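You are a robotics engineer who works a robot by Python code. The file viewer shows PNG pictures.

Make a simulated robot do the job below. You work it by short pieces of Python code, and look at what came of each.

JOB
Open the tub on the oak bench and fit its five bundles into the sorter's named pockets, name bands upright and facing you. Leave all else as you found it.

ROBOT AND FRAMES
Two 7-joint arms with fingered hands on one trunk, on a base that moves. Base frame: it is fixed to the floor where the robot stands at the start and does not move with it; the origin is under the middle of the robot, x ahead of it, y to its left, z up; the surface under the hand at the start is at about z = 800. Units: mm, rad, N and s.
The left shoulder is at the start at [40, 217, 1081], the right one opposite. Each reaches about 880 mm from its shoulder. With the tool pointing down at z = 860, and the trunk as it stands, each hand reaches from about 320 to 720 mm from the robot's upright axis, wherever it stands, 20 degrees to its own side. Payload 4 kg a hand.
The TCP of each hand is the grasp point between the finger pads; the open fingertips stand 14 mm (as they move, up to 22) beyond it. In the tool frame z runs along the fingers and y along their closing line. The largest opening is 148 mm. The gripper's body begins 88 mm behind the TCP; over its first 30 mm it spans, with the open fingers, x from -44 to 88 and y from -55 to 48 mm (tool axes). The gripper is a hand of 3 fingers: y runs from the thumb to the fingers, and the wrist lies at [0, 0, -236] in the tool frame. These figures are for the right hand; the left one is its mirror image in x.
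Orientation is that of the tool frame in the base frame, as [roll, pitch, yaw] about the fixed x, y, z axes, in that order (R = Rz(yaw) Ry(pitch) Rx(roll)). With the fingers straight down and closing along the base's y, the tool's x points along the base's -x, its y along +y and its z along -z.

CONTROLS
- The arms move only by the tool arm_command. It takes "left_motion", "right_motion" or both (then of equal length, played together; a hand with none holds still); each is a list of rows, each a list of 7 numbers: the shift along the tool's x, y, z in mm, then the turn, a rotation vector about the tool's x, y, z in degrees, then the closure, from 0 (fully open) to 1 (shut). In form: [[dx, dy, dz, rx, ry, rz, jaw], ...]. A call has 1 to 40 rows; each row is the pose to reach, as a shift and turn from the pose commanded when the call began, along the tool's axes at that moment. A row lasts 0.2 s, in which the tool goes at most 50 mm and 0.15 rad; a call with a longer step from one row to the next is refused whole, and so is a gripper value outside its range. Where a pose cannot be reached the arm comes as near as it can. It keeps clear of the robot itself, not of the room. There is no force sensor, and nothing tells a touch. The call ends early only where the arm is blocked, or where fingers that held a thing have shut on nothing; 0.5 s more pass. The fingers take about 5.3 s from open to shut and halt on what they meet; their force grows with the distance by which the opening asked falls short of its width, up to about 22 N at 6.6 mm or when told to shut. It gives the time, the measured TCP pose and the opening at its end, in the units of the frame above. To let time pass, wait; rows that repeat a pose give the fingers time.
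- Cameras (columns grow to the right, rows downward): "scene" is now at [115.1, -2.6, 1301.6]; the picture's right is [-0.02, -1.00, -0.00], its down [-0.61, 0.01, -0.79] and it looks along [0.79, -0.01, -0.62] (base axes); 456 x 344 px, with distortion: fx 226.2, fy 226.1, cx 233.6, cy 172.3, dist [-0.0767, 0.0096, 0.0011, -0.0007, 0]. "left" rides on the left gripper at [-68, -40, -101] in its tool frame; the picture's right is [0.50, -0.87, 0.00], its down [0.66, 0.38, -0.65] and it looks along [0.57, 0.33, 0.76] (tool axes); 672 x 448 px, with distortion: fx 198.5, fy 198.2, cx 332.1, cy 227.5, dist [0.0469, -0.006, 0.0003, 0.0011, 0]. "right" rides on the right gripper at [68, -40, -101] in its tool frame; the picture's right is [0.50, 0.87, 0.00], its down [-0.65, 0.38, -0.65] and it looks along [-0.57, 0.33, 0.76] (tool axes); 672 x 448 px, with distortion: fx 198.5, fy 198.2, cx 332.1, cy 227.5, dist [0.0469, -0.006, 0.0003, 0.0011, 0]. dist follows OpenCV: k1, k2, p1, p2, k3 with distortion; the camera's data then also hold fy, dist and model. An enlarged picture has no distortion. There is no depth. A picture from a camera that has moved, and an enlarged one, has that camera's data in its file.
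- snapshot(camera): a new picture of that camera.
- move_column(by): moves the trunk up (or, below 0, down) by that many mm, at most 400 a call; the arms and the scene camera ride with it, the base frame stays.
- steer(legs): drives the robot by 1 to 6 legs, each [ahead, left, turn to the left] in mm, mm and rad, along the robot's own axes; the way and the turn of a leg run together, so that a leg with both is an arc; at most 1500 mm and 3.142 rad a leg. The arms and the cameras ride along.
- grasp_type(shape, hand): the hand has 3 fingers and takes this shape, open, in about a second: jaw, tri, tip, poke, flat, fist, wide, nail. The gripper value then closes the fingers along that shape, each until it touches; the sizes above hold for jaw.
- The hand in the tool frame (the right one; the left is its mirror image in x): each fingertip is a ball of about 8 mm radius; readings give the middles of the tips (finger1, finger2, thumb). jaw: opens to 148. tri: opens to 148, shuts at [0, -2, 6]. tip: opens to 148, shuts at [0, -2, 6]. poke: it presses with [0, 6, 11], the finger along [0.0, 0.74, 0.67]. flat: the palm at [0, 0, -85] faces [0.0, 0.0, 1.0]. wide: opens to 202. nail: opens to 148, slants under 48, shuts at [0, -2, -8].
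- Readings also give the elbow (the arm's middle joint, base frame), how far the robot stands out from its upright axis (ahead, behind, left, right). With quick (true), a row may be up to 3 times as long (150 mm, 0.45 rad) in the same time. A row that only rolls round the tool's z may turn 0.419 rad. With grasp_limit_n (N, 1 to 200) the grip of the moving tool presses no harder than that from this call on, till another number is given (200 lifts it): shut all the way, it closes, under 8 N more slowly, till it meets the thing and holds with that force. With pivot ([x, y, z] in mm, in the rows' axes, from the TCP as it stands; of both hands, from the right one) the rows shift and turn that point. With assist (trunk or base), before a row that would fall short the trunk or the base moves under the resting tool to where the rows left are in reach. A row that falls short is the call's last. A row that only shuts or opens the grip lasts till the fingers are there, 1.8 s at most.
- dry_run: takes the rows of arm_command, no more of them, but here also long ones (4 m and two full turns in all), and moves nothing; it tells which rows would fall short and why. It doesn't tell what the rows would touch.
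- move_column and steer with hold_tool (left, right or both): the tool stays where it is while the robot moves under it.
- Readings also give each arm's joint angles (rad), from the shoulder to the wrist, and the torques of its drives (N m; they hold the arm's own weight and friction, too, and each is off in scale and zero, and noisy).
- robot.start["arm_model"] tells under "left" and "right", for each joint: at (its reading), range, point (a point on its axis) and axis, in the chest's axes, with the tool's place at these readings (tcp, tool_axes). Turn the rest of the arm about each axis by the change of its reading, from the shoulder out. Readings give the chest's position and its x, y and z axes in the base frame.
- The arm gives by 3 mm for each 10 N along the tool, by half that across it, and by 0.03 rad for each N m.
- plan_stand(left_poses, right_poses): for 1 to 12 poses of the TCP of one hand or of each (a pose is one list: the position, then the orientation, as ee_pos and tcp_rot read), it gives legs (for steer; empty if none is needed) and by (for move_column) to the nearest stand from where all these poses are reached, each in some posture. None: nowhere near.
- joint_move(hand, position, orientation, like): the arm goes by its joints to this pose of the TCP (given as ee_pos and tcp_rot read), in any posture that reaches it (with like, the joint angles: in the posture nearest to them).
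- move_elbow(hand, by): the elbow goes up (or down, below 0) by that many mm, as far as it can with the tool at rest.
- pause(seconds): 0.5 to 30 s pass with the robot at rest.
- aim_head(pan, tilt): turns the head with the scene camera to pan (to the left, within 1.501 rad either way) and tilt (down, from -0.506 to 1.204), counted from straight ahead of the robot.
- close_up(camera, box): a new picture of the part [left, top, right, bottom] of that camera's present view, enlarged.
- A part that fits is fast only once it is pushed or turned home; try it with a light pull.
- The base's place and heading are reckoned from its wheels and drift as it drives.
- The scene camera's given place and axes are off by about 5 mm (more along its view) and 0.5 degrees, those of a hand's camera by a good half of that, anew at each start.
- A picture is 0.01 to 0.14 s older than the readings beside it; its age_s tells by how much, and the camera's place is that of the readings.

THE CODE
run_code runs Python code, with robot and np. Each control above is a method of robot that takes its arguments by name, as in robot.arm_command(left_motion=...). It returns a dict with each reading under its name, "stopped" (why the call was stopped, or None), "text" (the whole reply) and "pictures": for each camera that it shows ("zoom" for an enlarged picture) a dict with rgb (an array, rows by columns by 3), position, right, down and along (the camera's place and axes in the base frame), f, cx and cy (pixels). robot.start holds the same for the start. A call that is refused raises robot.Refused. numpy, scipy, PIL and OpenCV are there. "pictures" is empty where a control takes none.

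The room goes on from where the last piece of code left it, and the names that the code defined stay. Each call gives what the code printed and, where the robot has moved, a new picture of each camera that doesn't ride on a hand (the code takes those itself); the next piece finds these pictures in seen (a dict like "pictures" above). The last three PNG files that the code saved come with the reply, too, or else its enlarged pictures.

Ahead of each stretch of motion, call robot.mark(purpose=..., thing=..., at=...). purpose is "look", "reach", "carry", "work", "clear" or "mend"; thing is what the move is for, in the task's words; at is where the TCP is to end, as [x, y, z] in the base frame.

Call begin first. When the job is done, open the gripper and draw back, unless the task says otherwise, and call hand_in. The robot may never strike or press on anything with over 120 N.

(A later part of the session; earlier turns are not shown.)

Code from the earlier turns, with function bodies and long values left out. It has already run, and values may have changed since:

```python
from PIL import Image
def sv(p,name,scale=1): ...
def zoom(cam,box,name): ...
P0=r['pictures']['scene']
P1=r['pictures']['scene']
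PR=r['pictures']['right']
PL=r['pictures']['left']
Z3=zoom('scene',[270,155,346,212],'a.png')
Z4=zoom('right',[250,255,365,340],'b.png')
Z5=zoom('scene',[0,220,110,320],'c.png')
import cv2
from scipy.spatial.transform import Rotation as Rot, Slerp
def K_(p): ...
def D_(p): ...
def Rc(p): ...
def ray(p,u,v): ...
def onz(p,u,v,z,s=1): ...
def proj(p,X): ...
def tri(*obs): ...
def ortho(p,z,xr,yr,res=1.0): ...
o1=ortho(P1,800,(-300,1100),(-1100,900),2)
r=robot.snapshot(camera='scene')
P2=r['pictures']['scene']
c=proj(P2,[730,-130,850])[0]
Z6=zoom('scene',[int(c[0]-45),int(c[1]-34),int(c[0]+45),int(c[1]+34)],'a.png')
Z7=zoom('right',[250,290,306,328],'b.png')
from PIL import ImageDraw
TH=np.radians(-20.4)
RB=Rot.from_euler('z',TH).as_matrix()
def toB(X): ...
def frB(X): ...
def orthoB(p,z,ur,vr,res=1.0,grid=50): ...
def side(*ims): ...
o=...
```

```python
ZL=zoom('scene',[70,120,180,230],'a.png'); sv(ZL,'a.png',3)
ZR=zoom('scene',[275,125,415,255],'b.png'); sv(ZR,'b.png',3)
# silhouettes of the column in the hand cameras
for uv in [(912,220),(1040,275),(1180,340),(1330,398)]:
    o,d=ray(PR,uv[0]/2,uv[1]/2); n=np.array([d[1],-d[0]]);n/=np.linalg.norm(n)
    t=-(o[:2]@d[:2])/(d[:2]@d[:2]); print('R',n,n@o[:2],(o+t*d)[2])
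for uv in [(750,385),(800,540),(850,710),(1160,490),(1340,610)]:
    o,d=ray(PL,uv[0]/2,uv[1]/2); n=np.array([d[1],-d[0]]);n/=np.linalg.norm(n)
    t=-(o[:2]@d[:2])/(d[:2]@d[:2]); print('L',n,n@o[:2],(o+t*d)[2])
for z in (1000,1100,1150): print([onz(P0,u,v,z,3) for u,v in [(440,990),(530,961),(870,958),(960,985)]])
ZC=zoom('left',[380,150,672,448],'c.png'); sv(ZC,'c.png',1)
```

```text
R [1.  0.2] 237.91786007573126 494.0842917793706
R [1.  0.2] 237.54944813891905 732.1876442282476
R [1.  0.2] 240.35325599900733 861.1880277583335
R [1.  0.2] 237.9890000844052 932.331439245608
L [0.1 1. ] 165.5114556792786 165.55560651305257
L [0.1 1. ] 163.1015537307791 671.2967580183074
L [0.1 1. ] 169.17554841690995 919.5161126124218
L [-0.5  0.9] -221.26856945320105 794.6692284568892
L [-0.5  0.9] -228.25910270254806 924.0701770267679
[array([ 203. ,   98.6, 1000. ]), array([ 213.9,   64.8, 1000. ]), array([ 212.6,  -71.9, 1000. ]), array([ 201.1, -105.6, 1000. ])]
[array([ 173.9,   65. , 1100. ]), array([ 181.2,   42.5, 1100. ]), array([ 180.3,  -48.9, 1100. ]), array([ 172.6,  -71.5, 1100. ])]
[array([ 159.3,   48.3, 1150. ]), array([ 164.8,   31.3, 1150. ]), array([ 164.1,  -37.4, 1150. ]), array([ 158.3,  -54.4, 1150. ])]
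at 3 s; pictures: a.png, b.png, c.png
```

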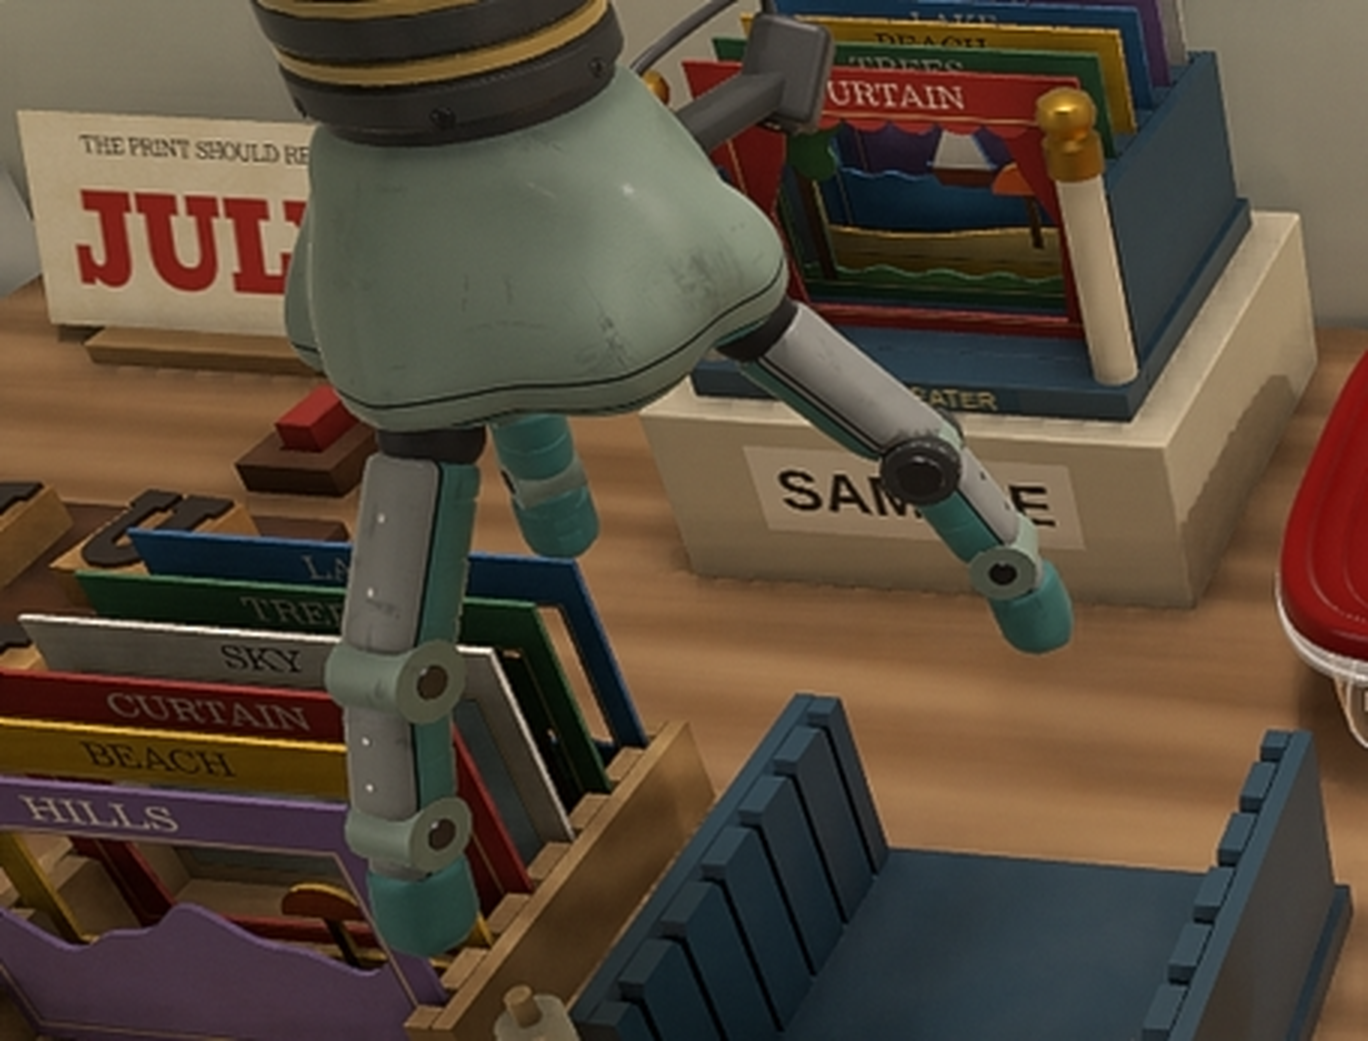

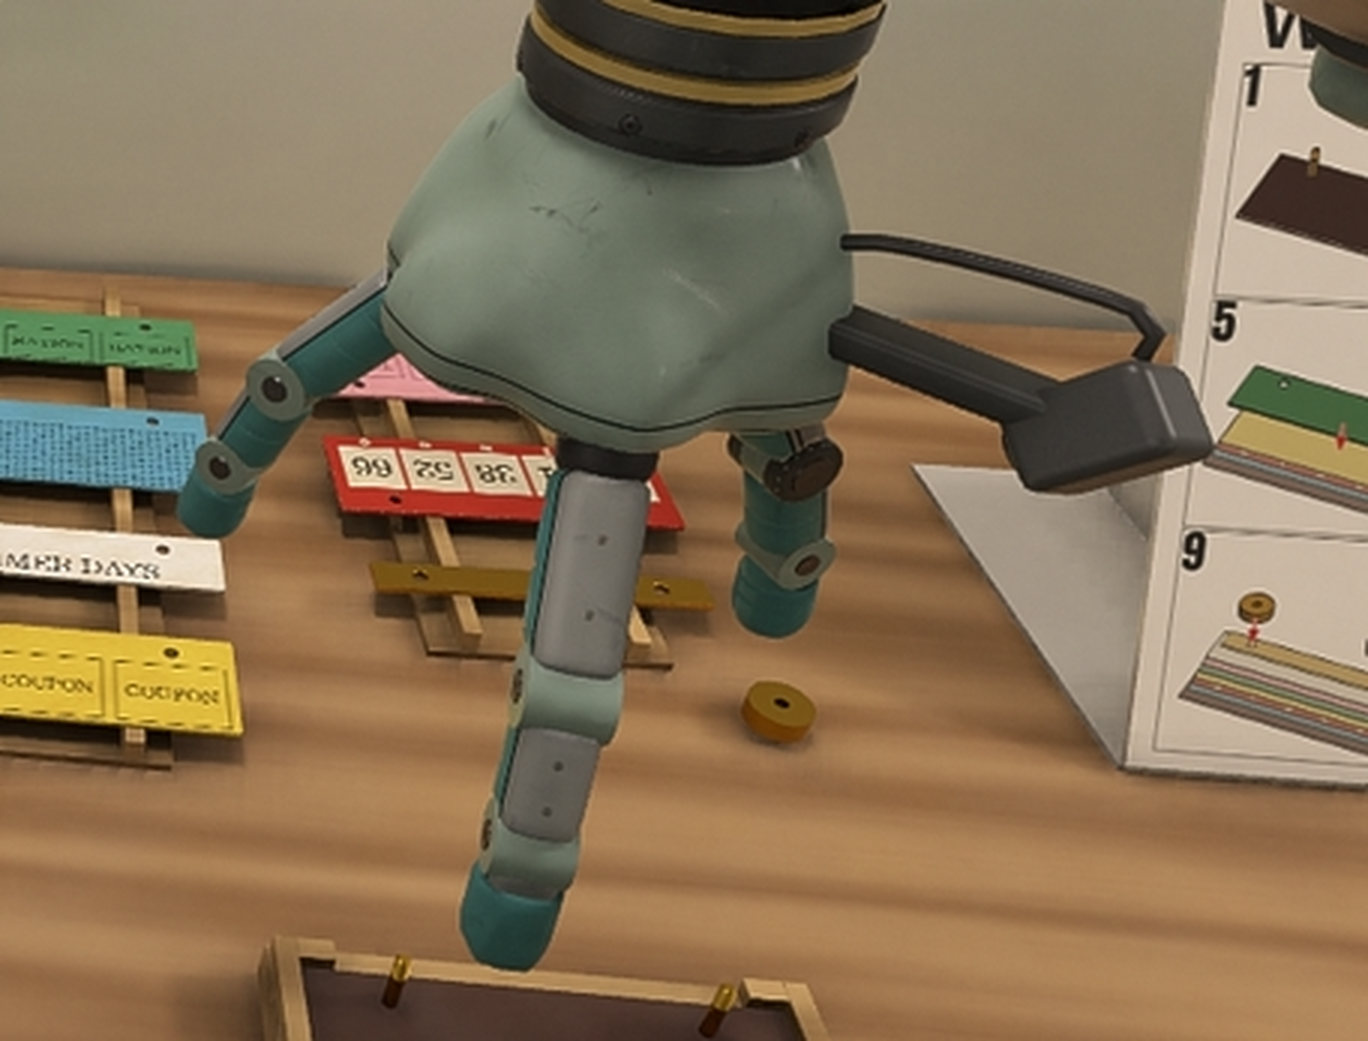

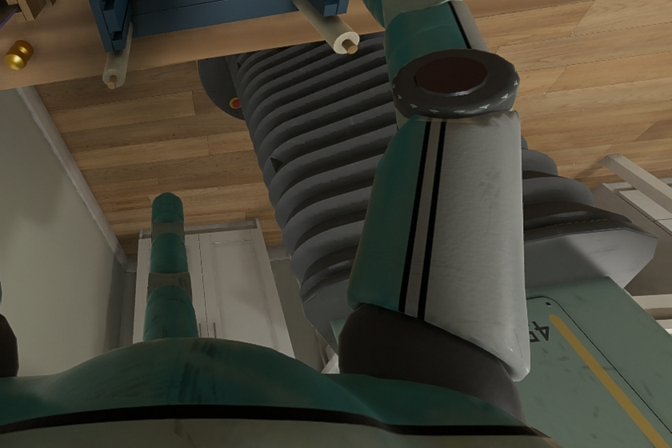

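```python
S=dict(r)  # latest readings
def upd(r):
    global S
    if 'left_ee_pos' in r: S=dict(r)
    return r
print([k for k in r.keys()])
def pose(h,s=None):
    s=s or S
    return np.array(s[h+'_ee_pos'],float),Rot.from_euler('xyz',s[h+'_tcp_rot']).as_matrix()
r=robot.snapshot(camera='right'); PR=r['pictures']['right']; print(r['text'])
r=robot.snapshot(camera='left'); PL=r['pictures']['left']; print({k:v for k,v in PL.items() if k!='rgb'})
```

```text
['stopped', 'text', 'taken', 'pictures']
taken
{'position': array([ 614. ,   84.4, 1089.9]), 'right': array([-0.5, -0.9, -0. ]), 'down': array([-0.7,  0.4,  0.7]), 'along': array([-0.6,  0.3, -0.8]), 'f': 198.5, 'cx': 332.1, 'cy': 227.5, 'fy': 198.2, 'dist': array([ 0., -0.,  0.,  0.,  0.]), 'model': 'radial', 'age_s': 0.017}
at 3 s; pictures: none, as the robot has not moved
```

```python
np.set_printoptions(precision=2,suppress=True)
S=dict(robot.start); S['left_ee_pos']=[544.4,124.6,989.0];S['left_tcp_rot']=[3.14,-0.002,3.141];S['right_ee_pos']=[367.0,-264.4,1009.5];S['right_tcp_rot']=[3.14,-0.003,3.14]
def fingerplane(h,p,uv,az,off):
    t,R=pose(h); o,d=ray(p,(uv[0]+.5)/2-.5,(uv[1]+.5)/2-.5); o=R.T@(o-t); d=R.T@d
    e=np.array([np.cos(az),np.sin(az),0]); n=np.array([-e[1],e[0],0]); 
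    if n@o<0:n=-n
    X=o+d*(off-n@o)/(n@d); return round(X@e,1),round(X[2],1)
for uv,az in [((358,326),-90),((320,440),-90),((958,324),30),((991,438),30)]:
    print('R',uv,fingerplane('right',PR,uv,np.radians(az),9))
for uv,az in [((380,315),-90),((940,313),30)]:
    print('R tip',uv,fingerplane('right',PR,uv,np.radians(az),0))
for uv,az in [((346,290),150),((306,404),150),((1007,283),-90),((1049,394),-90)]:
    print('L',uv,fingerplane('left',PL,uv,np.radians(az),9))
# theater: right front post top, and right wall
print('post',[ (toB(x[0]),x[1]) for x in [tri((PL,908,358,2),(P0,652,650,3))]])
print('postL',[ (toB(x[0]),x[1]) for x in [tri((PL,600,407,2),(ZL,519,993,3))]])
print('wall L back top',[ (toB(x[0]),x[1]) for x in [tri((PL,516,10,2),(ZL,838,698,3))]])
print('wall R back', toB(onz(ZL,1310,733,885,3)),toB(onz(ZL,1350,886,808,3)))
print('box',toB(onz(ZL,1194,604,800,3)),[toB(onz(ZL,1163,449,z,3)) for z in (860,870,880)])
AM=robot.start['arm_model']
def fk(h,q):
    m=AM[h]; R=np.eye(3); t=np.zeros(3); pts=[];axs=[]
    for i in range(7):
        p=np.array(m['point'][i]);a=np.array(m['axis'][i]);a=a/np.linalg.norm(a)
        pts.append(R@p+t);axs.append(R@a)
        Ri=Rot.from_rotvec(a*(q[i]-m['at'][i])).as_matrix()
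        t=R@(p-Ri@p)+t; R=R@Ri
    return R@np.array(m['tcp'])+t,R@np.array(m['tool_axes']).T,np.array(pts),np.array(axs)
for h in ('left','right'):
    a=fk(h,np.zeros(7)); print(h,a[0],'\n',a[1],'\n',a[2],'\n',a[3])
```

```text
R (358, 326) (np.float64(74.9), np.float64(-24.4))
R (320, 440) (np.float64(64.6), np.float64(-54.4))
R (958, 324) (np.float64(74.9), np.float64(-22.6))
R (991, 438) (np.float64(64.3), np.float64(-53.3))
R tip (380, 315) (np.float64(79.5), np.float64(-5.0))
R tip (940, 313) (np.float64(79.8), np.float64(-3.2))
L (346, 290) (np.float64(84.1), np.float64(-11.8))
L (306, 404) (np.float64(71.6), np.float64(-46.2))
L (1007, 283) (np.float64(87.4), np.float64(-12.4))
L (1049, 394) (np.float64(74.9), np.float64(-45.5))
post [(array([427.27, 188.61, 899.25]), [2.5, 2.5])]
postL [(array([427.34, 350.47, 901.21]), [0.3, 0.3])]
wall L back top [(array([578.35, 343.89, 868.31]), [0.7, 0.7])]
wall R back [560.09 182.91 885.  ] [570.61 181.01 808.  ]
box [718.64 281.15 800.  ] [array([738.09, 290.56, 860.  ]), array([724.08, 284.42, 870.  ]), array([710.07, 278.28, 880.  ])]
left [  38.88  216.69 -877.77] 
 [[ 0.  1.  0.]
 [ 1. -0. -0.]
 [-0.  0. -1.]] 
 [[  35.2   147.3     0.9 ]
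 [  35.16  217.4     0.86]
 [  35.67  217.32 -108.69]
 [  66.8   217.12 -364.22]
 [  37.09  217.04 -453.33]
 [  37.93  216.97 -642.17]
 [  38.13  216.85 -697.17]] 
 [[ 0.   -1.    0.  ]
 [ 1.   -0.    0.  ]
 [-0.    0.    1.  ]
 [-0.   -1.    0.  ]
 [-0.    0.    1.  ]
 [-0.   -0.87  0.5 ]
 [-0.    0.    1.  ]]
right [  39.02 -216.47 -877.4 ] 
 [[-0.  1.  0.]
 [ 1.  0. -0.]
 [-0.  0. -1.]] 
 [[  35.2  -145.5     1.1 ]
 [  35.24 -215.7     1.15]
 [  35.7  -215.78 -108.38]
 [  66.87 -216.06 -363.88]
 [  37.17 -216.11 -452.93]
 [  37.98 -216.34 -641.79]
 [  38.17 -216.32 -696.8 ]] 
 [[ 0.   -1.    0.  ]
 [-1.   -0.   -0.  ]
 [ 0.   -0.   -1.  ]
 [ 0.   -1.    0.  ]
 [ 0.   -0.   -1.  ]
 [ 0.   -0.87 -0.5 ]
 [ 0.   -0.   -1.  ]]
at 3 s; pictures: none, as the robot has not moved
```

```python
import time
t0=time.time()
Z8=zoom('scene',[180,150,385,295],'x.png');print(time.time()-t0)
import os; os.remove('x.png')
orthoB(Z8,827,(350,900),(-380,260),0.5).save('a.png')
Z9=zoom('scene',[185,175,240,210],'b.png'); sv(Z9,'b.png',3)
```

```text
0.8526747226715088
at 3 s; pictures: a.png, b.png
```

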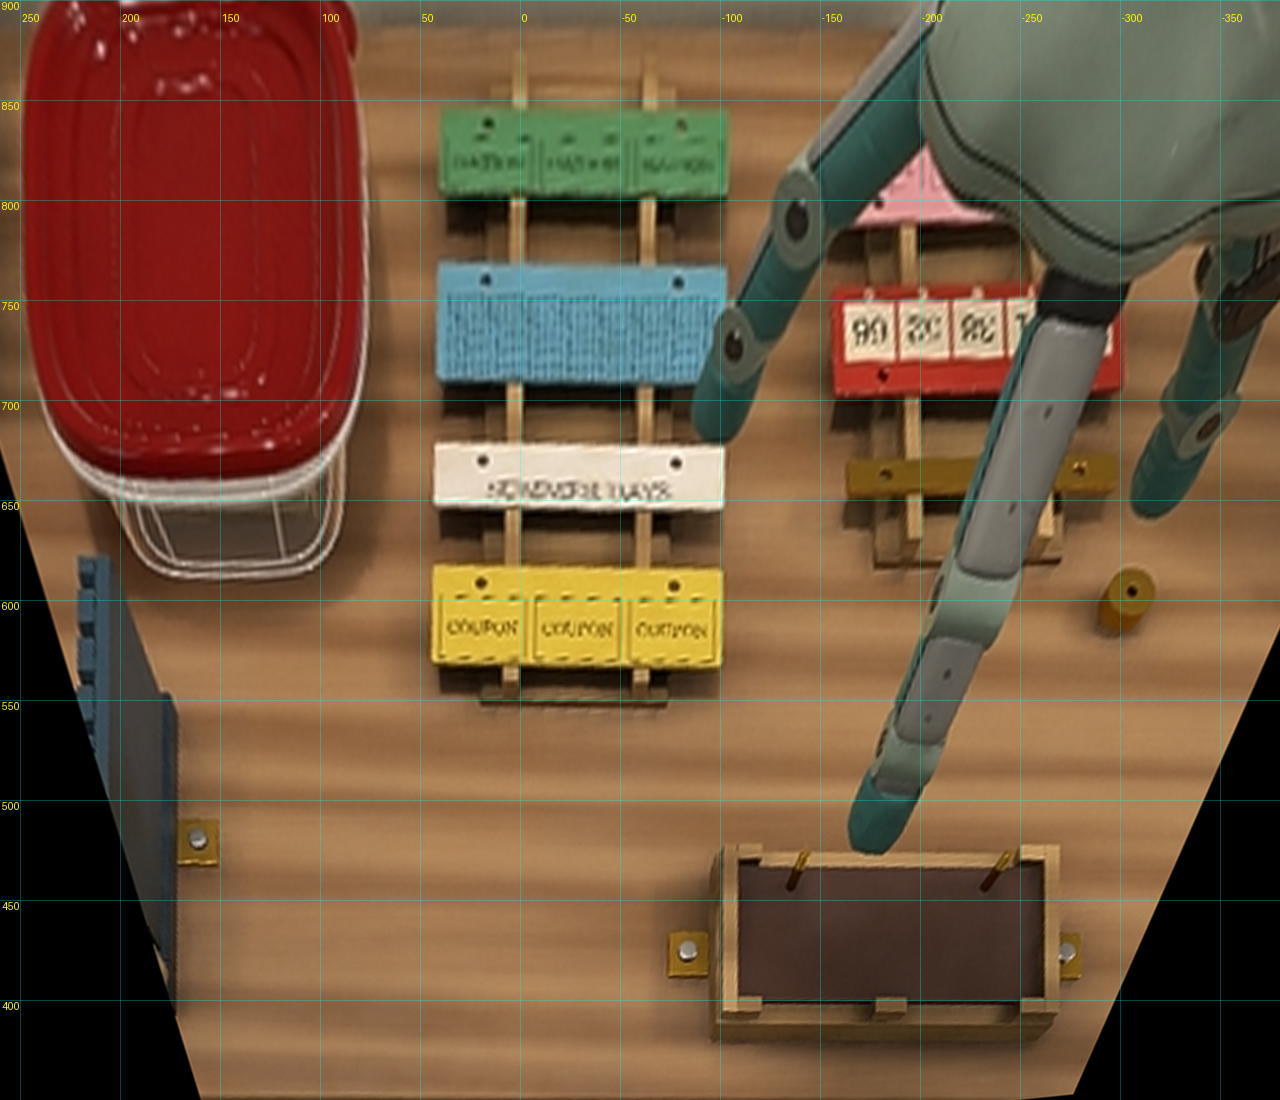

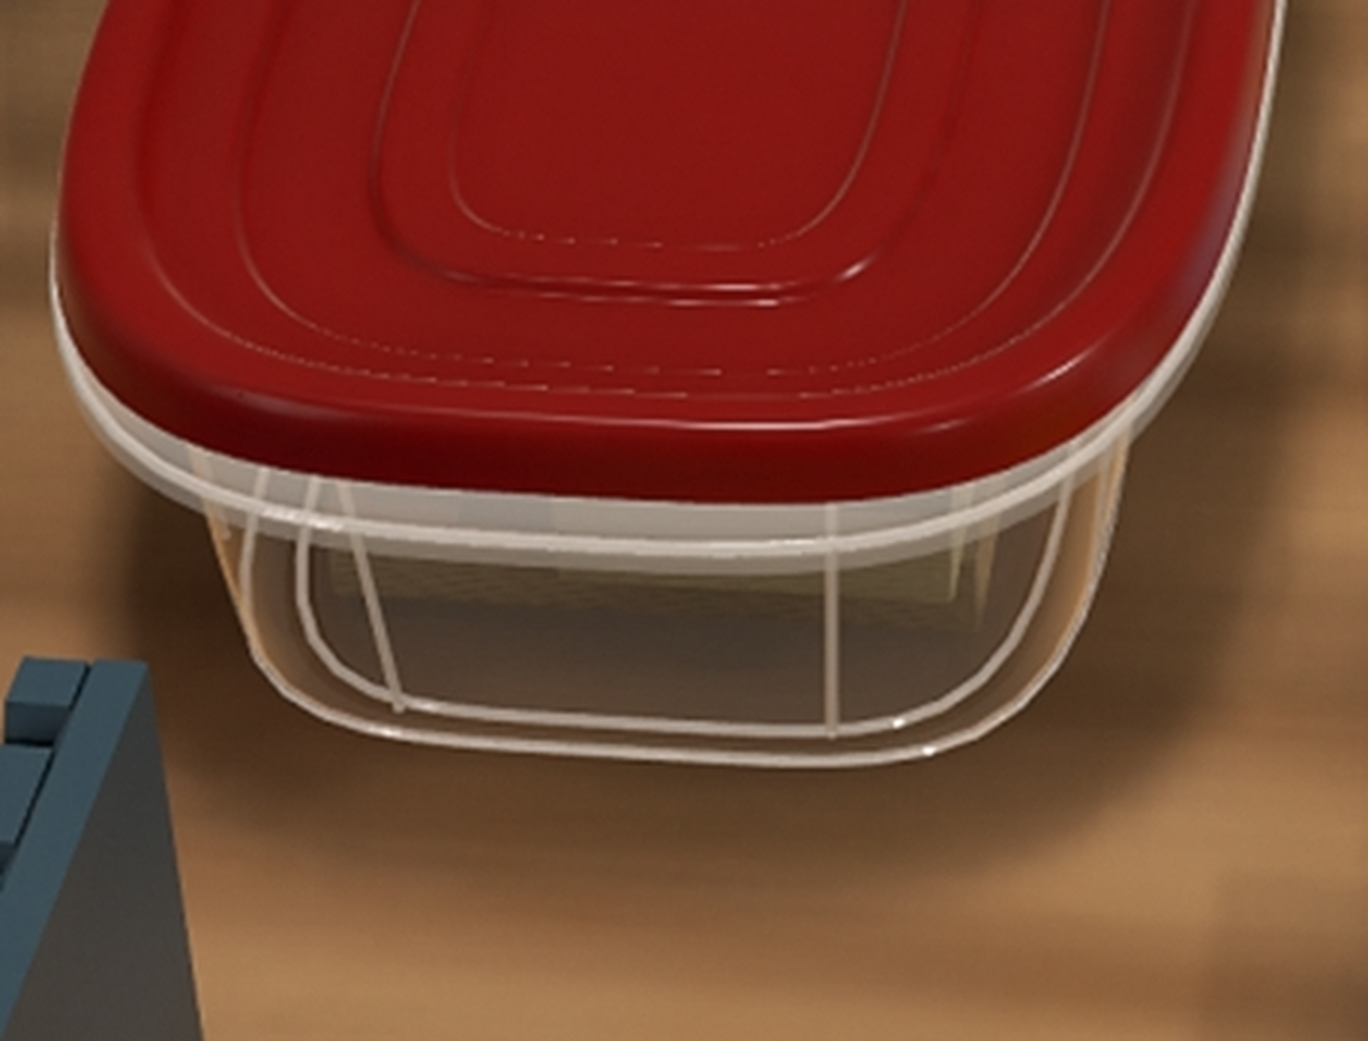

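```python
lib=r'''
from scipy.optimize import least_squares
EP=0; EPO={0:np.zeros(3)}   # odometry -> bench frame corrections
MNT={c:np.zeros(6) for c in ('scene','left','right')}
def Eo(ep=None):
    e=EPO[EP if ep is None else ep]
    return Rot.from_euler('z',e[2]-TH).as_matrix(),np.array([e[0],e[1],0.])
def camW(p,m=None,e=None):
    m=MNT[p['cam']] if m is None else m
    if e is None: e=EPO[p['ep']]
    A=Rot.from_euler('z',e[2]-TH).as_matrix(); t=np.array([e[0],e[1],0.])
    R=p['R']
    return A@(np.array(p['position'])+R@m[:3])+t, A@R@Rot.from_rotvec(m[3:]).as_matrix()
def tag(p,cam):
    p['cam']=cam;p['ep']=EP;U,_,Vt=np.linalg.svd(Rc(p));p['R']=U@Vt;return p
def snap(cam): return tag(robot.snapshot(camera=cam)['pictures'][cam],cam)
def cu(cam,box): return tag(robot.close_up(camera=cam,box=[int(b) for b in box])['pictures']['zoom'],cam)
def nrm(p,u,v): return cv2.undistortPointsIter(np.array([[[u,v]]],float),K_(p),D_(p),None,None,(3,100,1e-9))[0,0]
def rayW(p,u,v,s=1):
    x=nrm(p,(u+.5)/s-.5,(v+.5)/s-.5);o,R=camW(p);d=R@np.array([x[0],x[1],1.]);return o,d/np.linalg.norm(d)
def onzW(p,u,v,z,s=1):
    o,d=rayW(p,u,v,s);return o+d*(z-o[2])/d[2]
def onplW(p,u,v,P,n,s=1):
    o,d=rayW(p,u,v,s);return o+d*((np.array(P)-o)@np.array(n))/(d@np.array(n))
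def projW(p,X):
    o,R=camW(p);c=(np.atleast_2d(np.array(X,float))-o)@R
    z=np.maximum(c[:,2],1e-3);x=c[:,0]/z;y=c[:,1]/z;k=D_(p);r2=x*x+y*y;g=1+k[0]*r2+k[1]*r2*r2
    uv=np.stack([p['f']*(x*g+2*k[2]*x*y+k[3]*(r2+2*x*x))+p['cx'],p.get('fy',p['f'])*(y*g+k[2]*(r2+2*y*y)+2*k[3]*x*y)+p['cy']],1)
    uv[(c[:,2]<=1)|(r2>5.3)]=-1e4
    return uv
def triW(*obs):
    A=np.zeros((3,3));b=np.zeros(3);L=[]
    for ob in obs:
        o,d=rayW(*ob);M=np.eye(3)-np.outer(d,d);A+=M;b+=M@o;L.append((M,o))
    X=np.linalg.solve(A,b);return X,[round(float(np.linalg.norm(M@(X-o))),1) for M,o in L]
def orthoA(p,z,ur,vr,res):
    xs=np.arange(ur[1],ur[0],-res); ys=np.arange(vr[1],vr[0],-res)
    X,Y=np.meshgrid(xs,ys,indexing='ij')
    uv=projW(p,np.stack([X.ravel(),Y.ravel(),np.full(X.size,z)],1)).astype(np.float32).reshape(X.shape+(2,))
    return cv2.remap(np.asarray(p['rgb']).astype(np.uint8),uv[...,0],uv[...,1],cv2.INTER_CUBIC)
def orthoW(p,z,ur,vr,res=1.0,grid=50):
    im=Image.fromarray(orthoA(p,z,ur,vr,res))
    if grid:
        d=ImageDraw.Draw(im,'RGBA')
        for u in range(int(np.ceil(ur[0]/grid))*grid,int(ur[1])+1,grid):
            y=(ur[1]-u)/res; d.line([(0,y),(im.width,y)],fill=(0,255,255,70)); d.text((2,y),str(u),fill=(255,255,0,255))
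        for v in range(int(np.ceil(vr[0]/grid))*grid,int(vr[1])+1,grid):
            x=(vr[1]-v)/res; d.line([(x,0),(x,im.height)],fill=(0,255,255,70)); d.text((x+2,12),str(v),fill=(255,255,0,255))
    return im
def look(cam,X,rad,full=None,maxz=6):
    p=full or snap(cam);H,W=p['rgb'].shape[:2];o,R=camW(p);X=np.array(X,float)
    d=X-o;d/=np.linalg.norm(d);a=np.cross(d,R[:,1]);a/=np.linalg.norm(a);b=np.cross(d,a)
    c=projW(p,X)[0]
    if not(0<c[0]<W and 0<c[1]<H): return None
    uv=projW(p,[X+rad*(a*np.cos(t)+b*np.sin(t)) for t in np.arange(8)*np.pi/4]);uv=uv[uv[:,0]>-5e3]
    lo=np.maximum(uv.min(0),0);hi=np.minimum(uv.max(0),[W,H]);c=(lo+hi)/2
    w=min(W,max(hi[0]-lo[0],(hi[1]-lo[1])*W/H,W/maxz));h=w*H/W
    x0=np.clip(c[0]-w/2,0,W-w);y0=np.clip(c[1]-h/2,0,H-h)
    return cu(cam,[x0,y0,x0+w,y0+h])
def pil(p,s=1):
    im=Image.fromarray(np.asarray(p['rgb']).astype(np.uint8))
    return im.resize((int(im.width*s),int(im.height*s)),Image.LANCZOS) if s!=1 else im
def over(p,lines,s=2,im=None,col=(0,255,255)):
    im=im or pil(p,s);d=ImageDraw.Draw(im)
    for L in lines:
        uv=(projW(p,L)+.5)*s-.5
        if len(uv)==1: d.ellipse([uv[0,0]-3,uv[0,1]-3,uv[0,0]+3,uv[0,1]+3],outline=col)
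        for a,b in zip(uv[:-1],uv[1:]):
            if a[0]>-5e3 and b[0]>-5e3: d.line([tuple(a),tuple(b)],fill=col)
    return im
def findhole(p,X,w=22):
    res=.2;a=orthoA(p,X[2],(X[0]-w,X[0]+w),(X[1]-w,X[1]+w),res)
    g=cv2.GaussianBlur(a.astype(np.float32),(0,0),1.5)
    gx=cv2.Sobel(g,cv2.CV_32F,1,0);gy=cv2.Sobel(g,cv2.CV_32F,0,1)
    best=None
    for rr in (13,14,15,16):
        sc=0
        for t in np.arange(24)*np.pi/12:
            e=np.sqrt(np.minimum(np.linalg.norm(gx*np.cos(t)+gy*np.sin(t),axis=2),150)).astype(np.float32)
            sc=sc+cv2.warpAffine(e,np.float32([[1,0,-rr*np.cos(t)],[0,1,-rr*np.sin(t)]]),e.shape[::-1])
        sc=cv2.GaussianBlur(sc/24,(0,0),1);i,j=np.unravel_index(sc.argmax(),sc.shape)
        if best is None or sc[i,j]>best[0]: best=(sc[i,j],i,j,rr)
    s_,i,j,rr=best;Y=np.array([X[0]+w-i*res,X[1]+w-j*res,X[2]])
    cv2.circle(a,(int(j),int(i)),rr+4,(255,0,255),1)
    return Y,float(s_),a
def sheet(ims,name,n=6):
    if not ims: return
    w=max(i.width for i in ims);h=max(i.height for i in ims);o=Image.new('RGB',(w*min(n,len(ims)),h*((len(ims)+n-1)//n)))
    for k,i in enumerate(ims): o.paste(i,(w*(k%n),h*(k//n)))
    o.save(name)
def observe(cams,names=None,w=22,name='lm.png'):
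    out=[];ims=[]
    for cam in cams:
        full=snap(cam)
        for n in names or LM:
            X=LM[n]
            if np.linalg.norm(X-camW(full)[0])>1100: continue
            p=look(cam,X,w+(25 if n in REF else 0),full)
            if p is None: continue
            Y,s_,a=(findpatch(p,X,n,w) if n in REF else findhole(p,X,w))
            uv=projW(p,Y)[0];q={k:v for k,v in p.items() if k!='rgb'}
            im=Image.fromarray(a);ImageDraw.Draw(im).text((2,2),'%d %s %s %.2f'%(len(out),cam,n,s_),fill=(255,255,255),stroke_width=1,stroke_fill=(0,0,0));ims.append(im)
            out.append((n,q,nrm(p,*uv),s_))
    sheet(ims,name);return out
REF={}
'''
exec(lib)
for p,c in [(P0,'scene'),(P1,'scene'),(P2,'scene'),(Z3,'scene'),(Z5,'scene'),(Z6,'scene'),(Z8,'scene'),(Z9,'scene'),(ZL,'scene'),(ZR,'scene'),(Z4,'right'),(Z7,'right'),(PR,'right'),(PL,'left')]: tag(p,c)
LM={}
for n,(x,y) in dict(gL=(488,123),gR=(682,125),bL=(486,279),bR=(678,282),wL=(482,460),wR=(675,463),yL=(481,582),yR=(674,585),pL=(879,204),rL=(882,375)).items():
    LM[n]=np.array([900-y/2,260-x/2,827.])
OBS=[]
ob=observe(['scene','right'])
```

```text
at 3 s; pictures: lm.png
```

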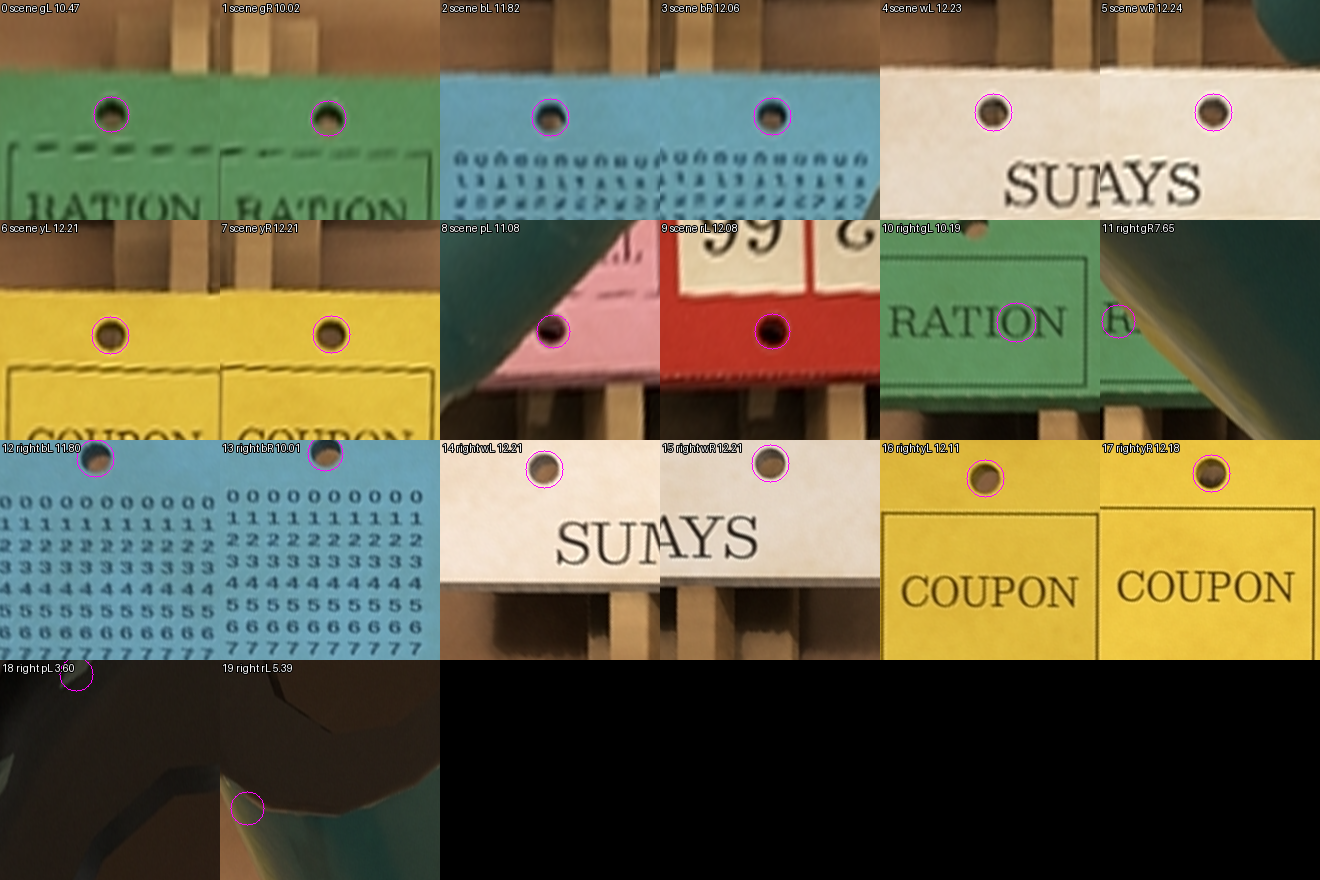

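```python
OBS+=[ob[i][:3] for i in list(range(10))+list(range(12,18))]
def addobs(n,p,u,v,s=1): OBS.append((n,{k:x for k,x in p.items() if k!='rgb'},nrm(p,(u+.5)/s-.5,(v+.5)/s-.5)))
for n in ['gL','bL','wL','wR','yL','yR']:
    Y,s_,a=findhole(Z5,LM[n],10); print(n,Y,s_); addobs(n,Z5,*projW(Z5,Y)[0])
MP={'sT':onzW(Z8,*projW(Z8,[900-838/2,260-198/2,827])[0],803),'sF':onzW(Z8,*projW(Z8,[900-950/2,260-688/2,827])[0],803),'nut':onzW(Z8,*projW(Z8,[900-592/2,260-1131/2,827])[0],812),'postR':np.array([427,188.6,899]),'postL':np.array([427,350,900.]),'wallL':np.array([578,344,868.])}
def tiles(items,name,n=4,rad=25,sz=340):
    T=[];ims=[]
    for cam,nm,X in items:
        p=look(cam,X,rad)
        if p is None: continue
        c=projW(p,X)[0];x0,y0=int(c[0]-sz/2),int(c[1]-sz/2)
        im=pil(p).crop((x0,y0,x0+sz,y0+sz));ImageDraw.Draw(im).text((2,2),'%d %s %s'%(len(T),cam,nm),fill=(255,255,255),stroke_width=1,stroke_fill=(0,0,0))
        k=len(T);T.append((nm,p,x0-sz*(k%n),y0-sz*(k//n)));ims.append(im)
    sheet(ims,name,n);return T
T=tiles([('scene',n,X) for n,X in MP.items()]+[('right',n,MP[n]) for n in ['sT','sF','nut','postR']]+[('left',n,MP[n]) for n in ['postR','postL','wallL']],'a.png')
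```

```text
gL [841.5  13.  827. ] 9.483135223388672
bL [762.5  14.2 827. ] 11.66756534576416
wL [672.   15.8 827. ] 12.243568420410156
wR [669.9 -81.1 827. ] 12.246332168579102
yL [610.2  16.7 827. ] 12.215396881103516
yR [608.1 -80.2 827. ] 12.231563568115234
at 3 s; pictures: a.png
```

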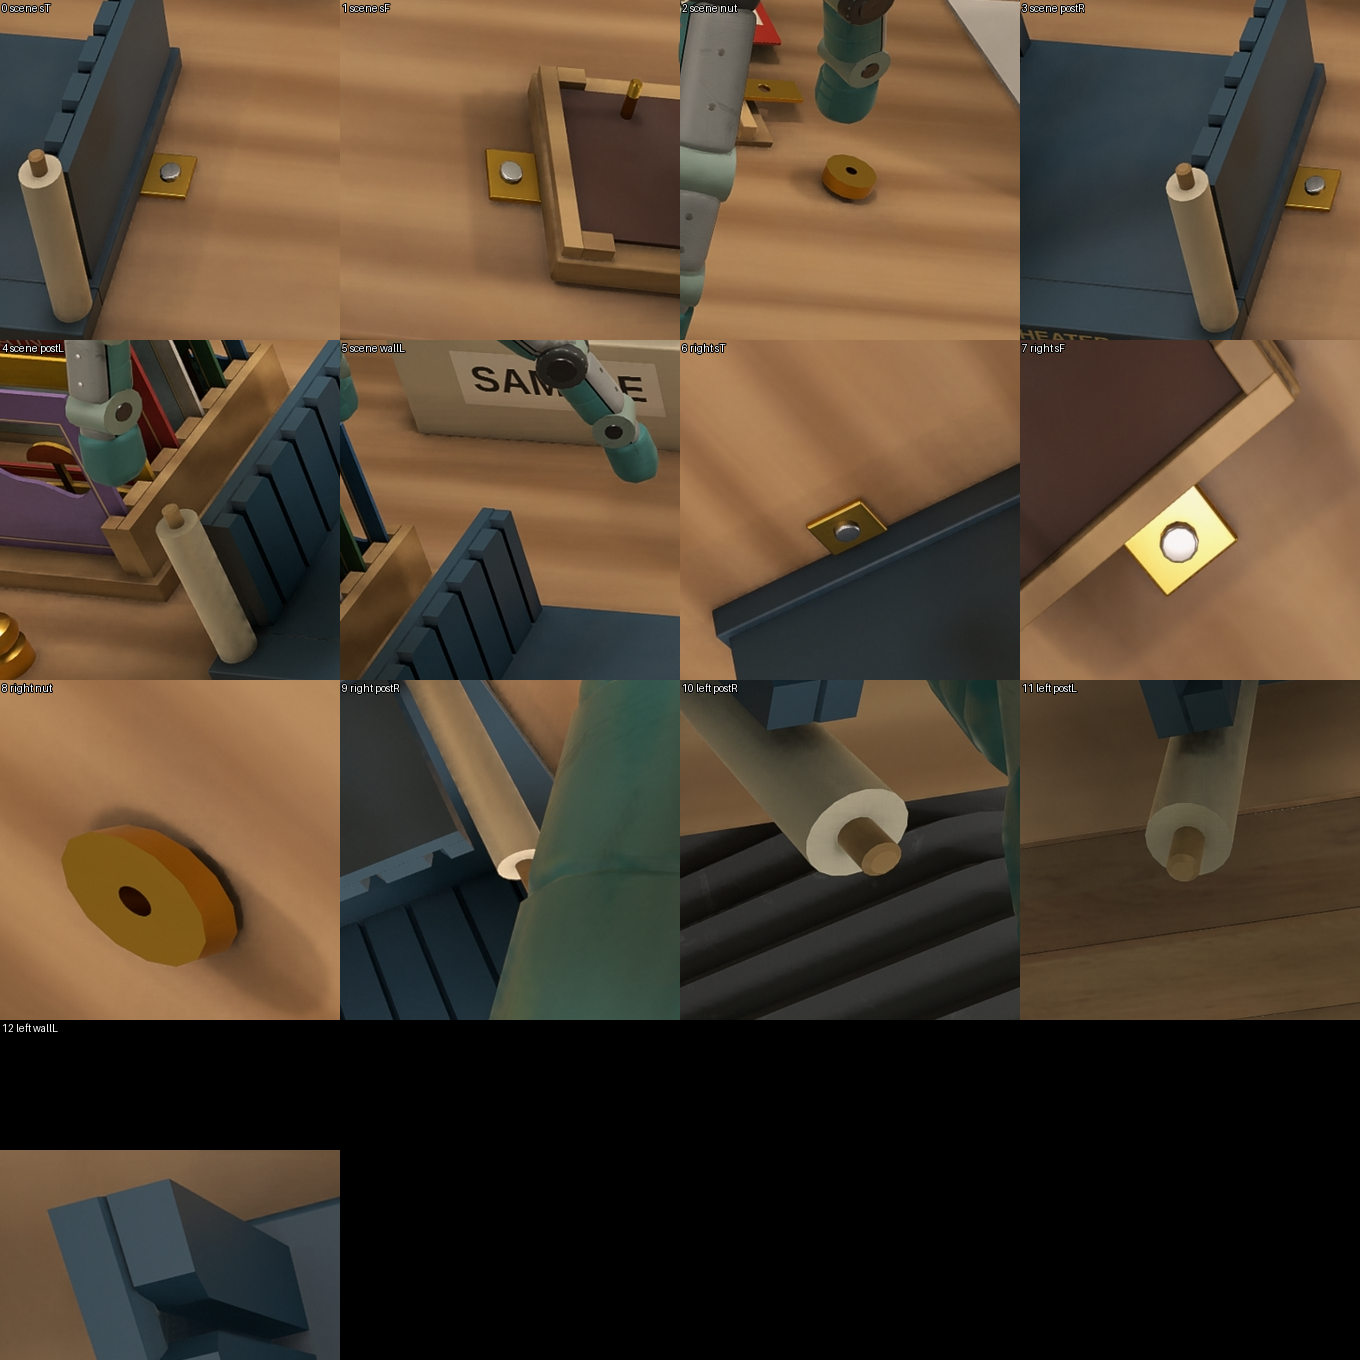

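```python
def clicks(T,d):
    for k,(x,y) in d.items():
        nm,p,x0,y0=T[k]; addobs(nm,p,x+x0,y+y0)
clicks(T,{0:(170.5,171),1:(511,171),2:(851.5,170.5),3:(1183,169),4:(170,510),5:(510.5,511),6:(847,531),7:(1179.5,544),8:(135,901),10:(881,859),11:(1183,868),12:(170,1179)})
LMP={}; LMP.update(MP)
def poseW(h,s=None):
    t,R=pose(h,s);A,b=Eo();return A@t+b,A@R
FD=np.array([68,-49,9,79,-17,9.])
def discT(az,j,sgn,fd=None):
    fd=FD if fd is None else fd
    a=np.radians(az);e=np.array([np.cos(a),np.sin(a),0]);n=np.array([-e[1],e[0],0])
    return fd[3*j]*e+np.array([0,0,fd[3*j+1]])+sgn*fd[3*j+2]*n
items=[]
for h,azs in (('right',(-90,30)),('left',(150,-90))):
    t,R=poseW(h);oc=R.T@(camW(snap(h))[0]-t)
    for az in azs:
        for j in (0,1):
            sg=np.sign(oc@[-np.sin(np.radians(az)),np.cos(np.radians(az)),0])
            items.append((h,(h,az,j),t+R@discT(az,j,sg)))
T=tiles(items,'a.png',rad=32)
```

```text
at 3 s; pictures: a.png
```

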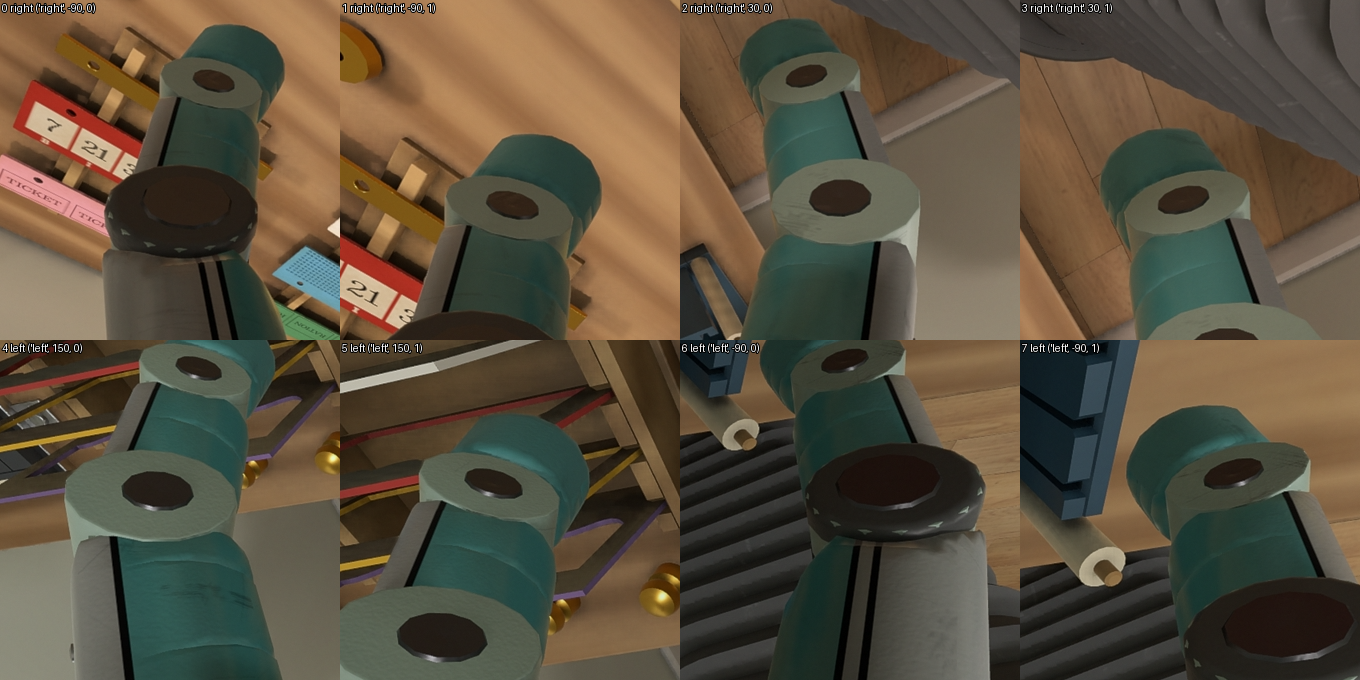

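```python
FOBS=[]
def addf(h,az,j,p,u,v,s=1):
    t,R=pose(h);oc=R.T@(np.array(p['position'])-t)
    sg=np.sign(oc@[-np.sin(np.radians(az)),np.cos(np.radians(az)),0])
    FOBS.append((t,R,az,j,sg,{k:x for k,x in p.items() if k!='rgb'},nrm(p,(u+.5)/s-.5,(v+.5)/s-.5)))
for k,(x,y) in {1:(512,203),2:(840,196),3:(1183,199),4:(157,489),5:(493,482),7:(1233,472)}.items():
    (h,az,j),p,x0,y0=T[k];addf(h,az,j,p,x+x0,y+y0)
for a in [('left',30,0,ZL,432,682),('left',30,1,ZL,441,834),('left',-90,1,ZL,1001,572),('right',150,0,ZR,272,388),('right',150,1,ZR,217,466),('right',30,0,ZR,517,685),('right',30,1,ZR,487,833),('right',-90,1,ZR,806,564)]: addf(*a,3)
ba_src=r'''
HOLES=['gL','gR','bL','bR','wL','wR','yL','yR','pL','rL']
def BA(verbose=True):
    names=sorted(set(o[0] for o in OBS));cams=['scene','left','right'];eps=[e for e in sorted(EPO) if e>0]
    allp={**LMP,**LM}
    x0=np.concatenate([MNT[c] for c in cams]+[FD]+[EPO[e] for e in eps]+[allp[n] for n in names])
    ci=np.array([cams.index(o[1]['cam']) for o in OBS]);ei=np.array([0 if o[1]['ep']==0 else 1+eps.index(o[1]['ep']) for o in OBS]);ni=np.array([names.index(o[0]) for o in OBS])
    Po=np.array([o[1]['position'] for o in OBS]);Ro=np.array([o[1]['R'] for o in OBS]);dd=np.array([[o[2][0],o[2][1],1] for o in OBS]);dd/=np.linalg.norm(dd,axis=1)[:,None]
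    k0=24+3*len(eps);hi=[names.index(n) for n in HOLES if n in names]
    def f(x,raw=False):
        m=x[:18].reshape(3,6);fd=x[18:24];E=np.vstack([np.zeros(3),x[24:k0].reshape(-1,3)]);P=x[k0:].reshape(-1,3)
        A=Rot.from_euler('z',(E[:,2]-TH)[:,None]).as_matrix()[ei];t=np.c_[E[:,:2],np.zeros(len(E))][ei];Rm=Rot.from_rotvec(m[:,3:]).as_matrix()
        Xo=np.einsum('nji,nj->ni',A,P[ni]-t);c=np.einsum('nji,nj->ni',Ro,Xo-Po)-m[ci,:3];c=np.einsum('nji,nj->ni',Rm[ci],c)
        L=np.linalg.norm(c,axis=1)[:,None];e=c-dd*L
        e2=[]
        for (tt,R,az,j,sg,p,xy) in FOBS:
            i=cams.index(p['cam']);cc=Rm[i].T@(p['R'].T@(tt+R@discT(az,j,sg,fd)-p['position'])-m[i,:3]);d=np.r_[xy,1];e2.append(cc-d/np.linalg.norm(d)*np.linalg.norm(cc))
        if raw: return np.linalg.norm(e,axis=1),np.linalg.norm(e2,axis=1)
        pr=m/np.array([[5,5,8,.009,.009,.009],[3,3,5,.005,.005,.005],[3,3,5,.005,.005,.005]])
        return np.concatenate([(e/(0.3+0.0012*L)).ravel(),np.ravel(e2)/0.5,pr.ravel(),(np.diff(E,axis=0)/[30,30,.04]).ravel(),(P[hi,2]-P[hi,2].mean())/0.4,(x[k0:]-x0[k0:])/100])
    s=least_squares(f,x0,x_scale='jac',loss='soft_l1',f_scale=2.);x=s.x
    for i,c in enumerate(cams): MNT[c]=x[6*i:6*i+6].copy()
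    FD[:]=x[18:24]
    for i,e in enumerate(eps): EPO[e]=x[24+3*i:27+3*i].copy()
    for i,n in enumerate(names): (LM if n in LM else LMP)[n]=x[k0+3*i:k0+3*i+3].copy()
    sd=np.sqrt(np.diag(np.linalg.inv(s.jac.T@s.jac)));e,e2=f(x,True)
    print('rms',np.sqrt((e**2).mean()).round(2),'worst',[(int(i),OBS[i][0],OBS[i][1]['cam'],round(float(e[i]),1)) for i in np.argsort(-e)[:4]],'epoch',EP,EPO[EP]*[1,1,57.3])
    if verbose:
        for i,c in enumerate(cams): print(c,MNT[c]*[1,1,1,57.3,57.3,57.3],'sd',sd[6*i:6*i+6]*[1,1,1,57.3,57.3,57.3])
        print('FD',FD,e2)
        if verbose>1:
            for i,n in enumerate(names): print(n,x[k0+3*i:k0+3*i+3],sd[k0+3*i:k0+3*i+3])
'''
exec(ba_src); BA(2)
side(orthoW(Z6,868,(560,900),(20,280),0.4,20),orthoW(Z4,868,(560,900),(20,280),0.4,20)).save('a.png')
print(triW((Z6,973,298,3),(Z7,332,503,2)))
```

```text
rms 0.27 worst [(17, 'bL', 'scene', 0.5), (6, 'yL', 'scene', 0.5), (22, 'sT', 'scene', 0.4), (20, 'yL', 'scene', 0.4)] epoch 0 [0. 0. 0.]
scene [-0.75 -2.97 -6.38  0.45 -0.19 -0.08] sd [1.87 2.33 1.58 0.15 0.2  0.05]
left [-1.7   4.4   4.9  -0.05 -0.11  0.32] sd [0.75 1.79 2.07 0.26 0.25 0.23]
right [ 0.34 -2.4  -1.6   0.1  -0.08  0.29] sd [0.66 1.75 2.06 0.15 0.21 0.17]
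FD [ 66.97 -50.48   8.68  78.58 -18.68   8.13] [0.07 0.17 0.18 0.2  0.14 0.48 0.21 0.34 0.28 0.04 0.02 0.1  0.29 0.03]
bL [785.46  20.36 819.29] [3.55 1.42 3.52]
bR [784.24 -79.7  819.28] [3.74 1.37 3.52]
gL [868.16  19.35 819.28] [4.19 1.76 3.52]
gR [865.91 -80.76 819.28] [4.55 1.99 3.52]
nut [ 632.65 -320.76  810.53] [8.78 5.31 9.76]
pL [ 825.95 -184.26  819.28] [4.26 2.19 3.52]
postL [424.49 351.96 910.32] [0.88 0.8  3.01]
postR [424.81 192.85 910.16] [0.9  0.78 2.91]
rL [ 736.2  -185.64  819.28] [3.65 2.02 3.52]
sF [444.62 -87.75 806.32] [1.21 0.87 3.64]
sT [504.04 172.46 805.39] [1.86 1.58 3.87]
wL [691.24  21.42 819.28] [2.81 1.22 3.51]
wR [690.18 -78.67 819.28] [2.88 1.09 3.51]
wallL [570.18 341.98 884.13] [1.21 0.98 3.7 ]
yL [627.04  22.17 819.27] [2.35 1.1  3.5 ]
yR [625.92 -77.95 819.28] [2.38 0.96 3.51]
(array([826.87,  83.39, 865.76]), [0.1, 0.1])
at 3 s; pictures: a.png
```

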